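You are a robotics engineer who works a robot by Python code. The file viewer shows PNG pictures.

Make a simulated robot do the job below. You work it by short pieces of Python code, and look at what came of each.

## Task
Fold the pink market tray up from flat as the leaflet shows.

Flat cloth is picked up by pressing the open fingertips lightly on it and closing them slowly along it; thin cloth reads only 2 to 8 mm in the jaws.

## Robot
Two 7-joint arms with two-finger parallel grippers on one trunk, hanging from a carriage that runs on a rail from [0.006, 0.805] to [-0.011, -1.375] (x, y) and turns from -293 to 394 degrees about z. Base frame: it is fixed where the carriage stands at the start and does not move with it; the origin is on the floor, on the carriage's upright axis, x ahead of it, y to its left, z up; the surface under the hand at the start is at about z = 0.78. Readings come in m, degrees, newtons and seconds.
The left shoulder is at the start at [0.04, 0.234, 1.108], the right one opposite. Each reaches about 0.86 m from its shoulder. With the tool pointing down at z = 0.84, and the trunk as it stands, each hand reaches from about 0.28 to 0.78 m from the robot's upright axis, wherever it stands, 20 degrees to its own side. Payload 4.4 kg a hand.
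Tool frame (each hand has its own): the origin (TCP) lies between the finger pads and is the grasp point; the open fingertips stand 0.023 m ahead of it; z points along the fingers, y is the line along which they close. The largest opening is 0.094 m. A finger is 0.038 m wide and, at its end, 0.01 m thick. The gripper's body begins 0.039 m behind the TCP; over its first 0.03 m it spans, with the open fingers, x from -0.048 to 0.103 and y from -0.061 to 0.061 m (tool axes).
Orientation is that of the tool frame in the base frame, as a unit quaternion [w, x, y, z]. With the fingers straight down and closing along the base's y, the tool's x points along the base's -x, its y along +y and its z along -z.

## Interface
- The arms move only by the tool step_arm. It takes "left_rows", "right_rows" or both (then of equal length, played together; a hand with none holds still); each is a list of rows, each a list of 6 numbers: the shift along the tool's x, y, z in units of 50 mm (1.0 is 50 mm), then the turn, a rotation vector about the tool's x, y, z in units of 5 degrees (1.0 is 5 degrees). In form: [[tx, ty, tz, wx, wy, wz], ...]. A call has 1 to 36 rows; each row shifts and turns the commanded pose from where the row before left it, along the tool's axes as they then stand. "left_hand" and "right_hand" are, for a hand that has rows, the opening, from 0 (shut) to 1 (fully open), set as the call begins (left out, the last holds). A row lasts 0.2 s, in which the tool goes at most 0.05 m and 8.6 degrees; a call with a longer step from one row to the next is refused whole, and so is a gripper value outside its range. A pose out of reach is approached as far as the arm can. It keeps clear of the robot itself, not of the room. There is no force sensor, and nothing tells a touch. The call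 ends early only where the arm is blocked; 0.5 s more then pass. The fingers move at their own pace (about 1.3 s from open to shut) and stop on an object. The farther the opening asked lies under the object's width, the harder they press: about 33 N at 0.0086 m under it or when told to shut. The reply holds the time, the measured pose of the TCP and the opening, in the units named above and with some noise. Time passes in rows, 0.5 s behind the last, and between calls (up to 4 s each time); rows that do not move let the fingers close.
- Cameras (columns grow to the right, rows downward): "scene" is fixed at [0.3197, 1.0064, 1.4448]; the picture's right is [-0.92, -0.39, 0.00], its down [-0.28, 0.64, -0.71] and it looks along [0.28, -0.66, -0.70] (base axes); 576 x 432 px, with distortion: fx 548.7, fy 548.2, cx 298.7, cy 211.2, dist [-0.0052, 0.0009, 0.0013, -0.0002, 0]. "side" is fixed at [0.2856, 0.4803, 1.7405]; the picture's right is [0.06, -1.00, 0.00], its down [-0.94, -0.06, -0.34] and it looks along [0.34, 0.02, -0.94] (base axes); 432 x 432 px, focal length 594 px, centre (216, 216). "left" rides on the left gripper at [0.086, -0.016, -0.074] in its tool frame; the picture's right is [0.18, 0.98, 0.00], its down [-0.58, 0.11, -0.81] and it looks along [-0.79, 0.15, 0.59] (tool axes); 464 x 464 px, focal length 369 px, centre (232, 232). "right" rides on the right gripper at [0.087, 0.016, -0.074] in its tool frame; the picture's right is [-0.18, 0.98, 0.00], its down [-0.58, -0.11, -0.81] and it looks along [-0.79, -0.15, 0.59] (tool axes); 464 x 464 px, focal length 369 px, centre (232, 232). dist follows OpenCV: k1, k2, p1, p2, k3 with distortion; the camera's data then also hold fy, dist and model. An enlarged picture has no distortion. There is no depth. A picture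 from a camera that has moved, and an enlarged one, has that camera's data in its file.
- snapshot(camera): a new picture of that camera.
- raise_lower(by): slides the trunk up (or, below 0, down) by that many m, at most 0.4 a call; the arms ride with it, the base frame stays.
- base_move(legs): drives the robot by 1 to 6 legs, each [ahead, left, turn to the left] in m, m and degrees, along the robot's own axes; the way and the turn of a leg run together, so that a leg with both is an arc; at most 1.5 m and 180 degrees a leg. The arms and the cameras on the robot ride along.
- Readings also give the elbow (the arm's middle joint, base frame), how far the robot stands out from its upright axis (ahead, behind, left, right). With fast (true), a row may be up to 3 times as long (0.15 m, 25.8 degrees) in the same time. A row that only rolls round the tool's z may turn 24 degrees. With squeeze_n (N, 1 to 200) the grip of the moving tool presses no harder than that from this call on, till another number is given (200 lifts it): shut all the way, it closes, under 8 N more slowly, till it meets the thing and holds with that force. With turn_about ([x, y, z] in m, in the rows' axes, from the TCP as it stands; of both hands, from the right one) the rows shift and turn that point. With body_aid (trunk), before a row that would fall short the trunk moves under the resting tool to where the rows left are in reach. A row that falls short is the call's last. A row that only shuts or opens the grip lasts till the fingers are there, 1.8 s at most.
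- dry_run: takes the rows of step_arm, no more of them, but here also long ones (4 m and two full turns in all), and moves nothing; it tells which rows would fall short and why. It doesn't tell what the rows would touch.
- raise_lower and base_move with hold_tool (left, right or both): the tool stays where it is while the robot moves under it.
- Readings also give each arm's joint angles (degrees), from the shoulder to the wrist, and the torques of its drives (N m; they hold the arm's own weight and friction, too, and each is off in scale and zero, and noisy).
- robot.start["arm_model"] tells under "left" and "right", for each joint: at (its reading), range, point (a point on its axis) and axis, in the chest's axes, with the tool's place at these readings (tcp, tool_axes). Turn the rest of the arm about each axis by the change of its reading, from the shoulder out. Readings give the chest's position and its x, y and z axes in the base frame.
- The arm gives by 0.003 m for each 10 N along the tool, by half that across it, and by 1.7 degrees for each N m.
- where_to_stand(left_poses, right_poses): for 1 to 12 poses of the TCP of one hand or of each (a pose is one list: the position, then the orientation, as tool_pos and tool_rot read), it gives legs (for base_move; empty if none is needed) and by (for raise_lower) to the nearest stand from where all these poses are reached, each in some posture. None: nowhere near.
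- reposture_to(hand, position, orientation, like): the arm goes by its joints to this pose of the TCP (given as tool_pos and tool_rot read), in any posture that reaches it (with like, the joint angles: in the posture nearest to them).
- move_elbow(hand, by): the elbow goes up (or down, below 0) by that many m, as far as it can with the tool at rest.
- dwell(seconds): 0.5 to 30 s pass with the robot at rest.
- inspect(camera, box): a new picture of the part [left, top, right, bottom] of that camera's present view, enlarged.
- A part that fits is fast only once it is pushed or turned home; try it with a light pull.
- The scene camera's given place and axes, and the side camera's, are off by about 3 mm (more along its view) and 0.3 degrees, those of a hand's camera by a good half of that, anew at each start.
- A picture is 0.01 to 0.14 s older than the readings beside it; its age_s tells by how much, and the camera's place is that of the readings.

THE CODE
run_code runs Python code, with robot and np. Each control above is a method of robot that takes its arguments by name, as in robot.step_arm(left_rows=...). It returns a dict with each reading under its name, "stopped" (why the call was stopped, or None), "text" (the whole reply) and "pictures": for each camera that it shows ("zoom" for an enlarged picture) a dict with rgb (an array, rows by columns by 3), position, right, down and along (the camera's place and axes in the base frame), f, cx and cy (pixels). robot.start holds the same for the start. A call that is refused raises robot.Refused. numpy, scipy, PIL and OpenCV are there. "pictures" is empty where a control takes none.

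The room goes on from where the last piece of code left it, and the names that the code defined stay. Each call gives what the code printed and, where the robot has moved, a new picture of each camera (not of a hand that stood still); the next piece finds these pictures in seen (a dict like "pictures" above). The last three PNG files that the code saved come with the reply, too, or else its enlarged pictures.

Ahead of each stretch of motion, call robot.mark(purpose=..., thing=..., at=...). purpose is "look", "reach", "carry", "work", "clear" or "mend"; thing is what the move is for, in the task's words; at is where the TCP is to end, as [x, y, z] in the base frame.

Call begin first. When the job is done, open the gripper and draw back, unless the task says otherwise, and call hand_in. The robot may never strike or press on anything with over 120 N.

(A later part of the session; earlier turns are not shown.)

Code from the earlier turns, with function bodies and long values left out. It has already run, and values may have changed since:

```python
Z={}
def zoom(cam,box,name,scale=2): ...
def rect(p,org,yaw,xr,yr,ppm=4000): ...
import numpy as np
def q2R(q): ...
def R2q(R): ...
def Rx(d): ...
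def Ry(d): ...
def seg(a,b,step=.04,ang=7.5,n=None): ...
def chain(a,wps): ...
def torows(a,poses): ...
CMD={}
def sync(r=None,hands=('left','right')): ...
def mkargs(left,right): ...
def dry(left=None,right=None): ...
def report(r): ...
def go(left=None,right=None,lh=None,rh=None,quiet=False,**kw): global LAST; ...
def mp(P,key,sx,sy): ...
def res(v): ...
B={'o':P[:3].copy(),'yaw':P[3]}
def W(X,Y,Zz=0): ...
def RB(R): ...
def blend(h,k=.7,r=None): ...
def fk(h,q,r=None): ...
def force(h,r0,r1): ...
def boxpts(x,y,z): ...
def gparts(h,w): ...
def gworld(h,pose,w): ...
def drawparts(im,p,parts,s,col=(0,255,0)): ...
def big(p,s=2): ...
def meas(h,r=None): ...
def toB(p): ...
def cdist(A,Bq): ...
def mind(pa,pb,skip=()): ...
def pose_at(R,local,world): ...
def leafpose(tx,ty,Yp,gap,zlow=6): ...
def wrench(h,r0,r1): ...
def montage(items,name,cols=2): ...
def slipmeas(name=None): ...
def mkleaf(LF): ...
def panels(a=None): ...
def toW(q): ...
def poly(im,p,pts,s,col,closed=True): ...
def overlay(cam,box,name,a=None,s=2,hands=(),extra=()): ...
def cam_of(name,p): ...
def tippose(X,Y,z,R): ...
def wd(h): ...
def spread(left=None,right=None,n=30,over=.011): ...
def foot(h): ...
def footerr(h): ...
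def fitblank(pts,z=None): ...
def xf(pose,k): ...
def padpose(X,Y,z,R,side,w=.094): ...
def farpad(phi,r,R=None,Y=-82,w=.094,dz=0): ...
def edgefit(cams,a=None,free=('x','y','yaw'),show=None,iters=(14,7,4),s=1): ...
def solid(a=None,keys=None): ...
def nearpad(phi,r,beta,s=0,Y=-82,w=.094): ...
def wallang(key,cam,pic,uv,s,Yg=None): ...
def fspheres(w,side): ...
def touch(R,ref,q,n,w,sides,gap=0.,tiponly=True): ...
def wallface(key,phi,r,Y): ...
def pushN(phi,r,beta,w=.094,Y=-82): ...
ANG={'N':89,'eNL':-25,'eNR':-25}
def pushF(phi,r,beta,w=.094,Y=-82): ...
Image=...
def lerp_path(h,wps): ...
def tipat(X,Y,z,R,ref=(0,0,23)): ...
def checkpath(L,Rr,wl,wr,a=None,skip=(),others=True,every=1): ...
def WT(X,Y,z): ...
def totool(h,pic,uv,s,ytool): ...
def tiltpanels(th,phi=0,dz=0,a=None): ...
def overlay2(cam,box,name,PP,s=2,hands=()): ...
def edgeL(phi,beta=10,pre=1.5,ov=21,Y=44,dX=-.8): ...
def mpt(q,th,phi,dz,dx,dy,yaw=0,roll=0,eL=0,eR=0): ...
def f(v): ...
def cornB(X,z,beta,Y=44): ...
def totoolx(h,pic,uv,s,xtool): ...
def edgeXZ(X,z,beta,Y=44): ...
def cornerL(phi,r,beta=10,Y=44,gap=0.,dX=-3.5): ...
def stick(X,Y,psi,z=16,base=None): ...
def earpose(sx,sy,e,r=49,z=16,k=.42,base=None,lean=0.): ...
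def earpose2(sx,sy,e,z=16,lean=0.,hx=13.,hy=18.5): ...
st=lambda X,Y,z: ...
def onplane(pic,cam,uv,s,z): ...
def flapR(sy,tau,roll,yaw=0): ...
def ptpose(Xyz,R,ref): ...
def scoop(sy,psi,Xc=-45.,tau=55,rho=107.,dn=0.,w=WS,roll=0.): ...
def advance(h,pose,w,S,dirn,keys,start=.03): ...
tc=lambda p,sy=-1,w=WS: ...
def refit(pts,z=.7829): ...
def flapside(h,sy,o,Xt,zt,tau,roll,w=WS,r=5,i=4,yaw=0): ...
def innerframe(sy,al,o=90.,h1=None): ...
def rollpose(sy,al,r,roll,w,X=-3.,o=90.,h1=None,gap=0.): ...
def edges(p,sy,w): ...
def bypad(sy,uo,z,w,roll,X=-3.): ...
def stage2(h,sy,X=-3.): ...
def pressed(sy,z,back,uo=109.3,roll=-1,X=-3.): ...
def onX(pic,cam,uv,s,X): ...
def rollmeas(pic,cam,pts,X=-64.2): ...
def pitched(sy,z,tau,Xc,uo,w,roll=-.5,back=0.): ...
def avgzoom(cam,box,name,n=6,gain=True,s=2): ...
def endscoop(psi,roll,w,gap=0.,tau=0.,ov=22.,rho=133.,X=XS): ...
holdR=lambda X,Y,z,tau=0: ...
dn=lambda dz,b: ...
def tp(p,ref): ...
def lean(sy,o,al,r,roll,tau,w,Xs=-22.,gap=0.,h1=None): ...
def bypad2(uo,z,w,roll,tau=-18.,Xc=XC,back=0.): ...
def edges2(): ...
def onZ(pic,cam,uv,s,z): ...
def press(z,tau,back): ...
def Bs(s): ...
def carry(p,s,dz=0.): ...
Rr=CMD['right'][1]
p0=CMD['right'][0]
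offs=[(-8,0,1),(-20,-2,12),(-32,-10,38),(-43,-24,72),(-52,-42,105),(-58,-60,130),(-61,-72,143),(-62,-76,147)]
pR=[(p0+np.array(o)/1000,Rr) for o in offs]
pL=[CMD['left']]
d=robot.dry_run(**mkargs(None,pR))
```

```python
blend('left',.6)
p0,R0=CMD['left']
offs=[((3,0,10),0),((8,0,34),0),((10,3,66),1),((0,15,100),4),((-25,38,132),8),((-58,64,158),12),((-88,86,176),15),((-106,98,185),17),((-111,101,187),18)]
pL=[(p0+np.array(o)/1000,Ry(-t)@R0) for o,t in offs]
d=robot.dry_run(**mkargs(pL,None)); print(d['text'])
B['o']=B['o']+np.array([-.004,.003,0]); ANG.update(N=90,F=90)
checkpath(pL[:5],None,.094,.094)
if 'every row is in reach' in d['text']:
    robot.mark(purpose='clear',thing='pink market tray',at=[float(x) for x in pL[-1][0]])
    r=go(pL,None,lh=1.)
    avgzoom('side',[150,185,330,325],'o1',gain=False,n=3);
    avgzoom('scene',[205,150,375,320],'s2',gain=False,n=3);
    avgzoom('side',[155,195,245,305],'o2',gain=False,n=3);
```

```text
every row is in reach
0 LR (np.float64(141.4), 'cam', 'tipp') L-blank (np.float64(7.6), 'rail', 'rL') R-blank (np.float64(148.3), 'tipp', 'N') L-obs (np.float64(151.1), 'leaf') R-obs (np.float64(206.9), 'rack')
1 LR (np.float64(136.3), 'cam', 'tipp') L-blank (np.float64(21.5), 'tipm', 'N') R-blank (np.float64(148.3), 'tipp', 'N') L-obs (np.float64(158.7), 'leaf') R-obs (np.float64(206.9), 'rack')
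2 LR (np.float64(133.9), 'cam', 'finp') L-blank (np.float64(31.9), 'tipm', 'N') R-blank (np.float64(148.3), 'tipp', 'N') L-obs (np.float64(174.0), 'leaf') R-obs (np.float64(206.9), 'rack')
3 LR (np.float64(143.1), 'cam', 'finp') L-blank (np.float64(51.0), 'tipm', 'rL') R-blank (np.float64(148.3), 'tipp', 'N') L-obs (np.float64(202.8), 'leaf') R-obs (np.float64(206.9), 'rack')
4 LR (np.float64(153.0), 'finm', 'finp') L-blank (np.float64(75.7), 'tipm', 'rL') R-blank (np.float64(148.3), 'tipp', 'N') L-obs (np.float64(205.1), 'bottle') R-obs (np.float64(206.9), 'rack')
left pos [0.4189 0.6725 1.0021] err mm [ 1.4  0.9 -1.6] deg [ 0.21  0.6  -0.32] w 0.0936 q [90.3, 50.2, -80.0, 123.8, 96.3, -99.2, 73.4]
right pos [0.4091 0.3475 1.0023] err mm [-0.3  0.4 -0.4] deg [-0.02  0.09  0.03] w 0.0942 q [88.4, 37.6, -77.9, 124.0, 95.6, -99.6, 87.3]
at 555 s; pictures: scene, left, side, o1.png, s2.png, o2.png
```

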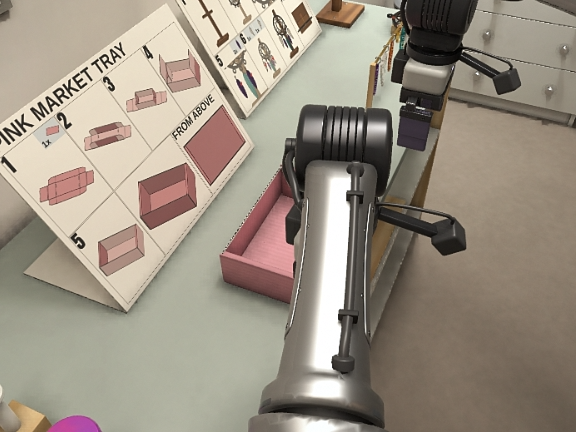

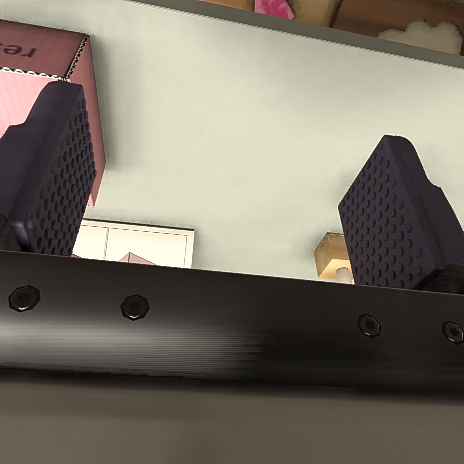

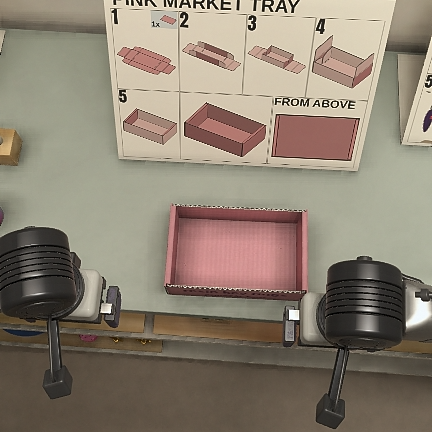

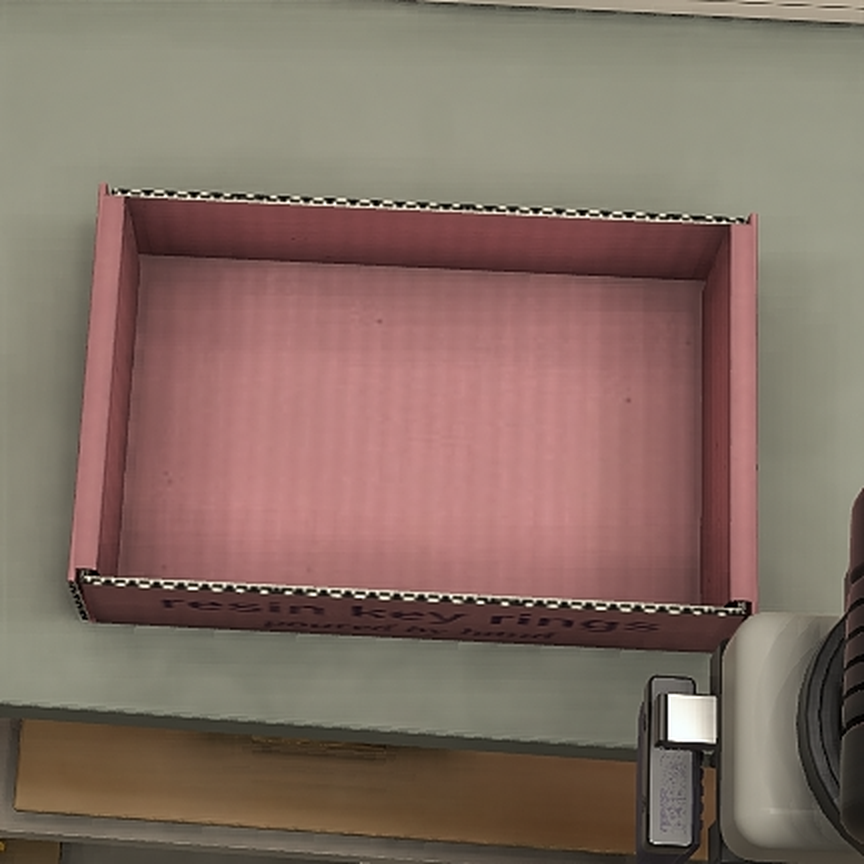

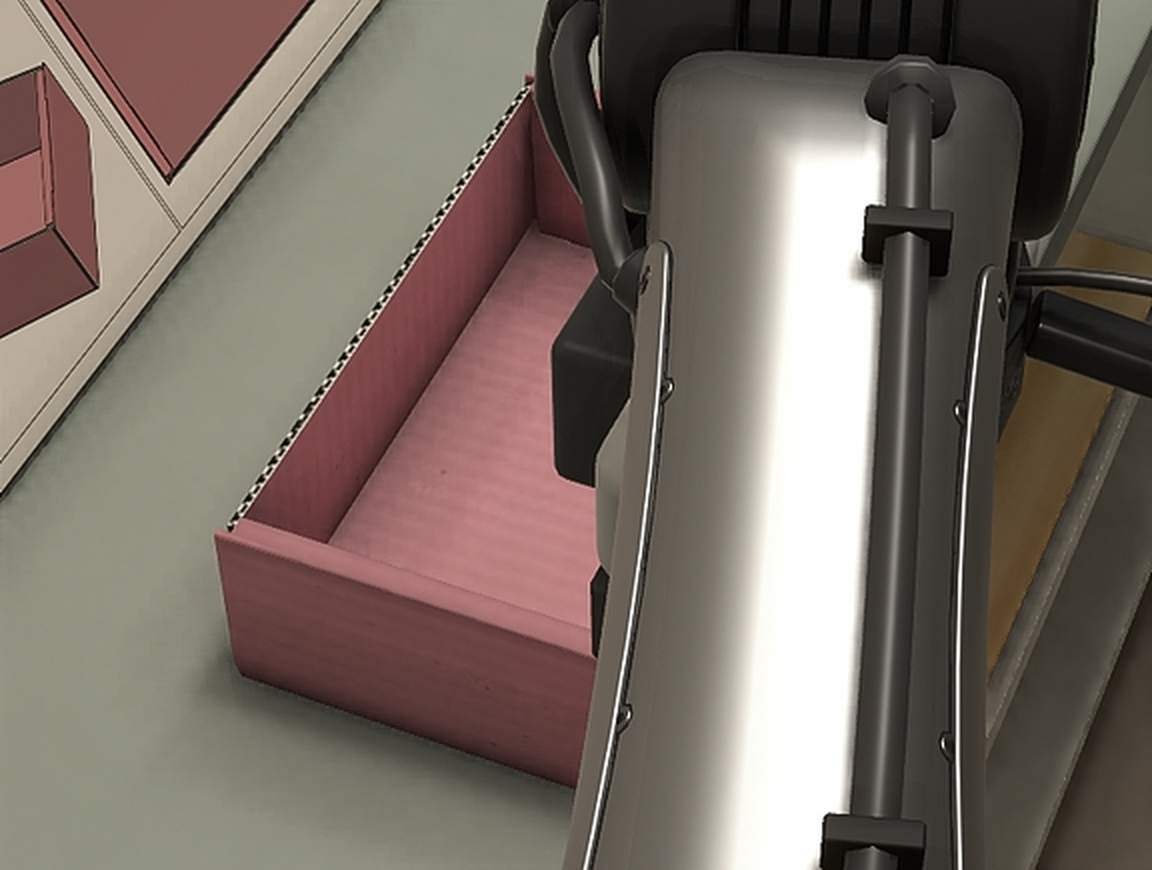

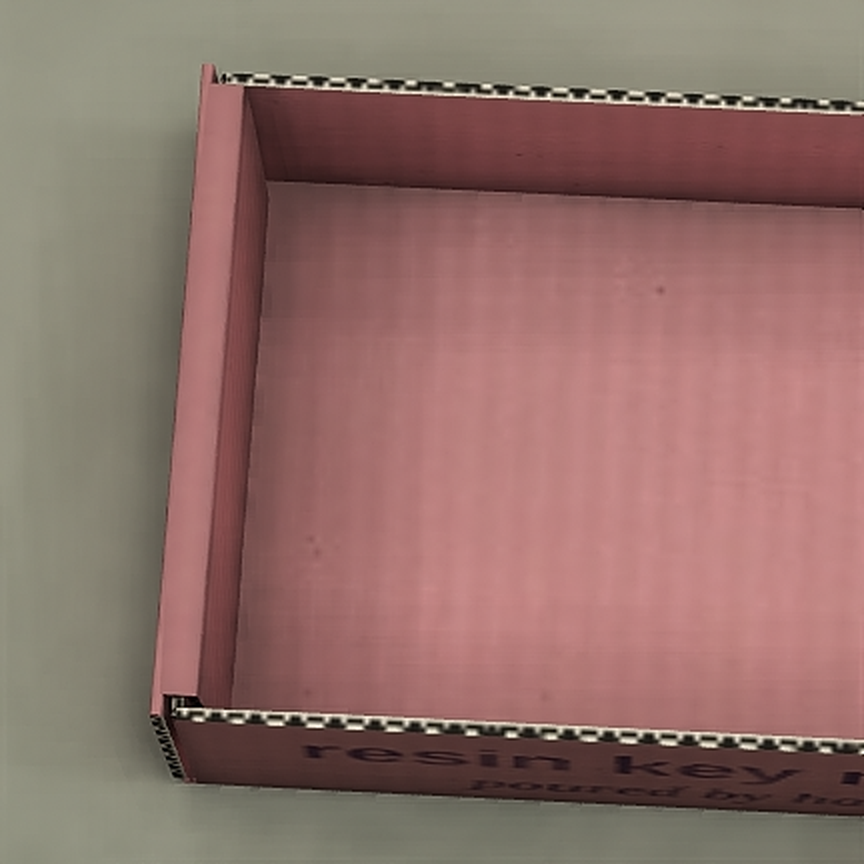

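```python
o_before=np.asarray(Z['o1']['rgb'],float)
LAST=robot.dwell(seconds=5)
avgzoom('side',[150,185,330,325],'o1',gain=False,n=3)
import cv2
a=o_before; b=np.asarray(Z['o1']['rgb'],float); print('mean change',np.abs(a-b)[80:330,30:385].mean())
for nm,uv,z in [('outer FL',(101,185),63),('outer FR',(758,214),63),('outer NL',(69,580),63),('foot FL',(139,265),.5),('foot FR',(702,290),.5),('foot L',(120,560),.5),('foot R',(700,590),.5),('far top',(400,209),61.5),('far foot',(400,267),0),('near top',(400,590),61.5)]:
    print(nm,onZ('o1','side',uv,2,z))
avgzoom('left',[30,10,130,110],'l2'); avgzoom('right',[230,50,330,150],'r2')
p=robot.snapshot(camera='side')['pictures']['side']; s0=robot.start['pictures']['side']
Image.fromarray(np.hstack([np.asarray(s0['rgb']),np.asarray(p['rgb'])]).astype(np.uint8)).resize((1296,648),Image.LANCZOS).save('cmp.png')
```

```text
mean change 0.4994028169014085
outer FL [ 67.41 109.92  63.  ]
outer FR [  69.49 -109.21   63.  ]
outer NL [-67.21 109.06  63.  ]
foot FL [ 61.5  100.42   0.5 ]
foot FR [ 63.42 -98.62   0.5 ]
foot L [-45.23  98.62   0.5 ]
foot R [-44.47 -99.13   0.5 ]
far top [65.08  9.8  61.5 ]
far foot [66.15  8.16  0.  ]
near top [-64.15   3.76  61.5 ]
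at 560 s; pictures: scene, side, l2.png, r2.png, cmp.png
```

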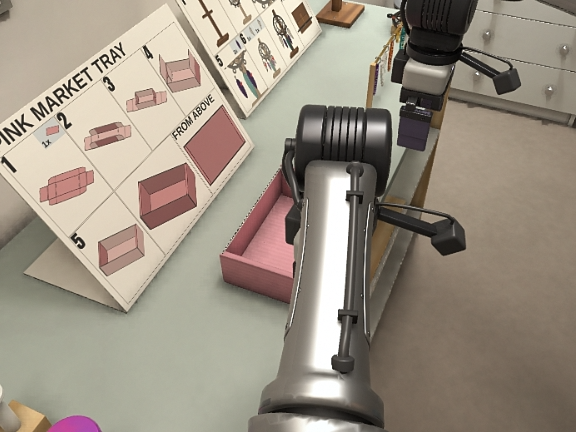

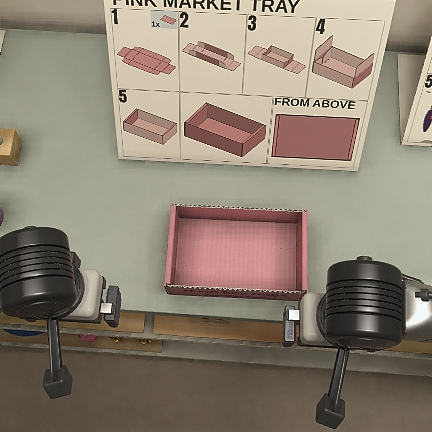

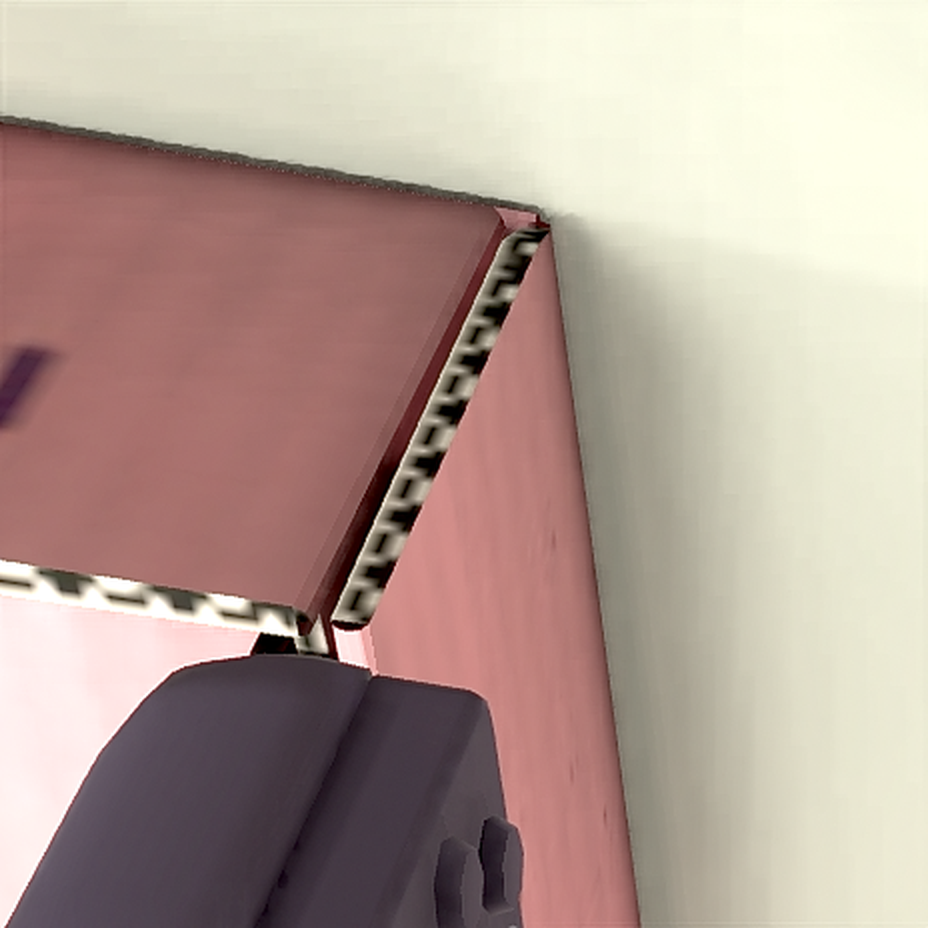

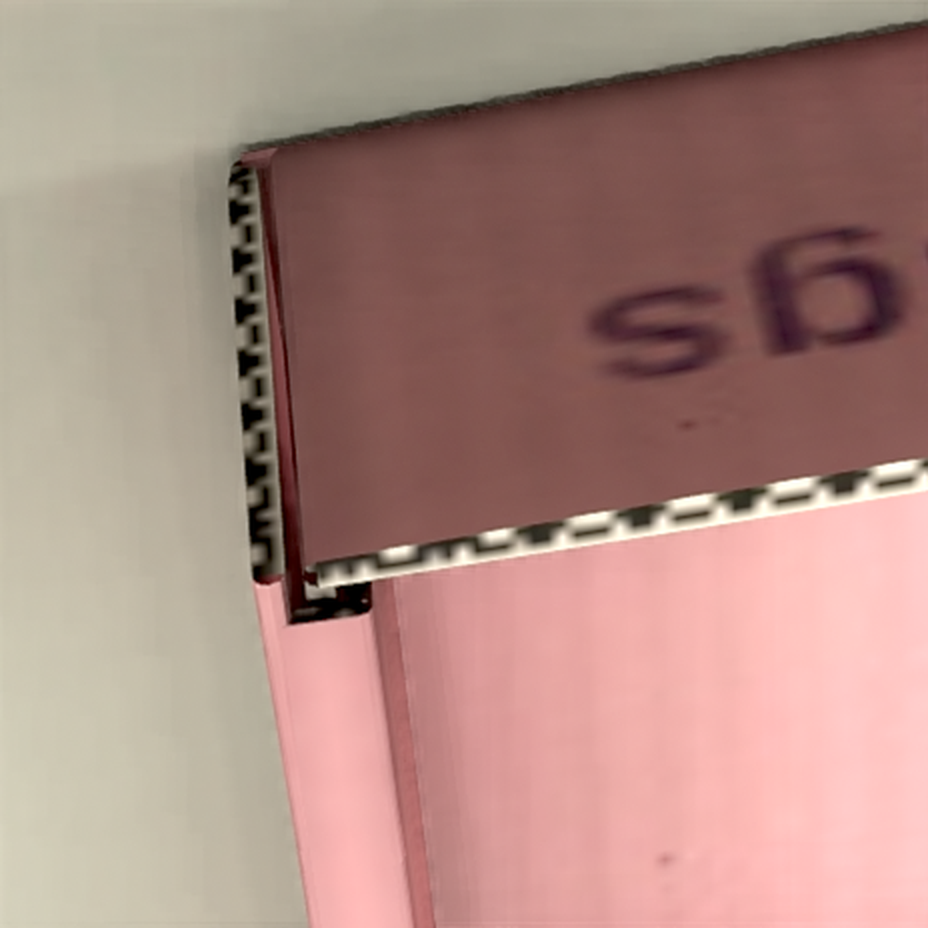

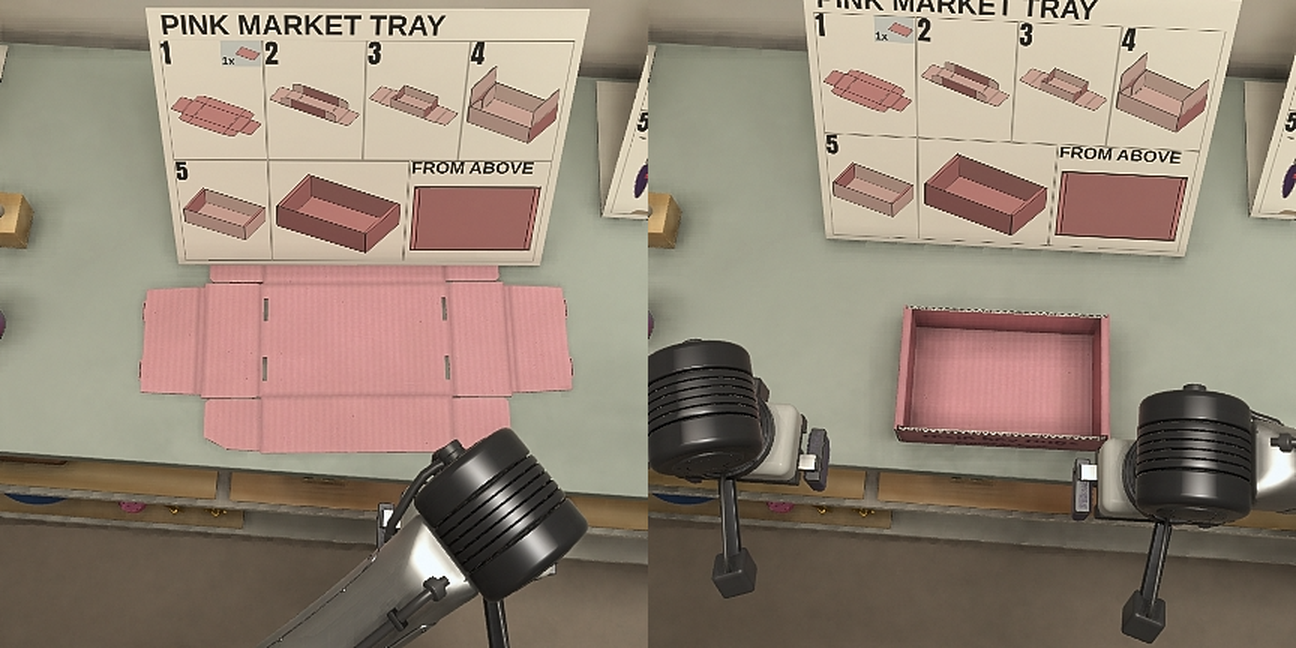

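Request:
hand_in()

```text
Handed in.
```

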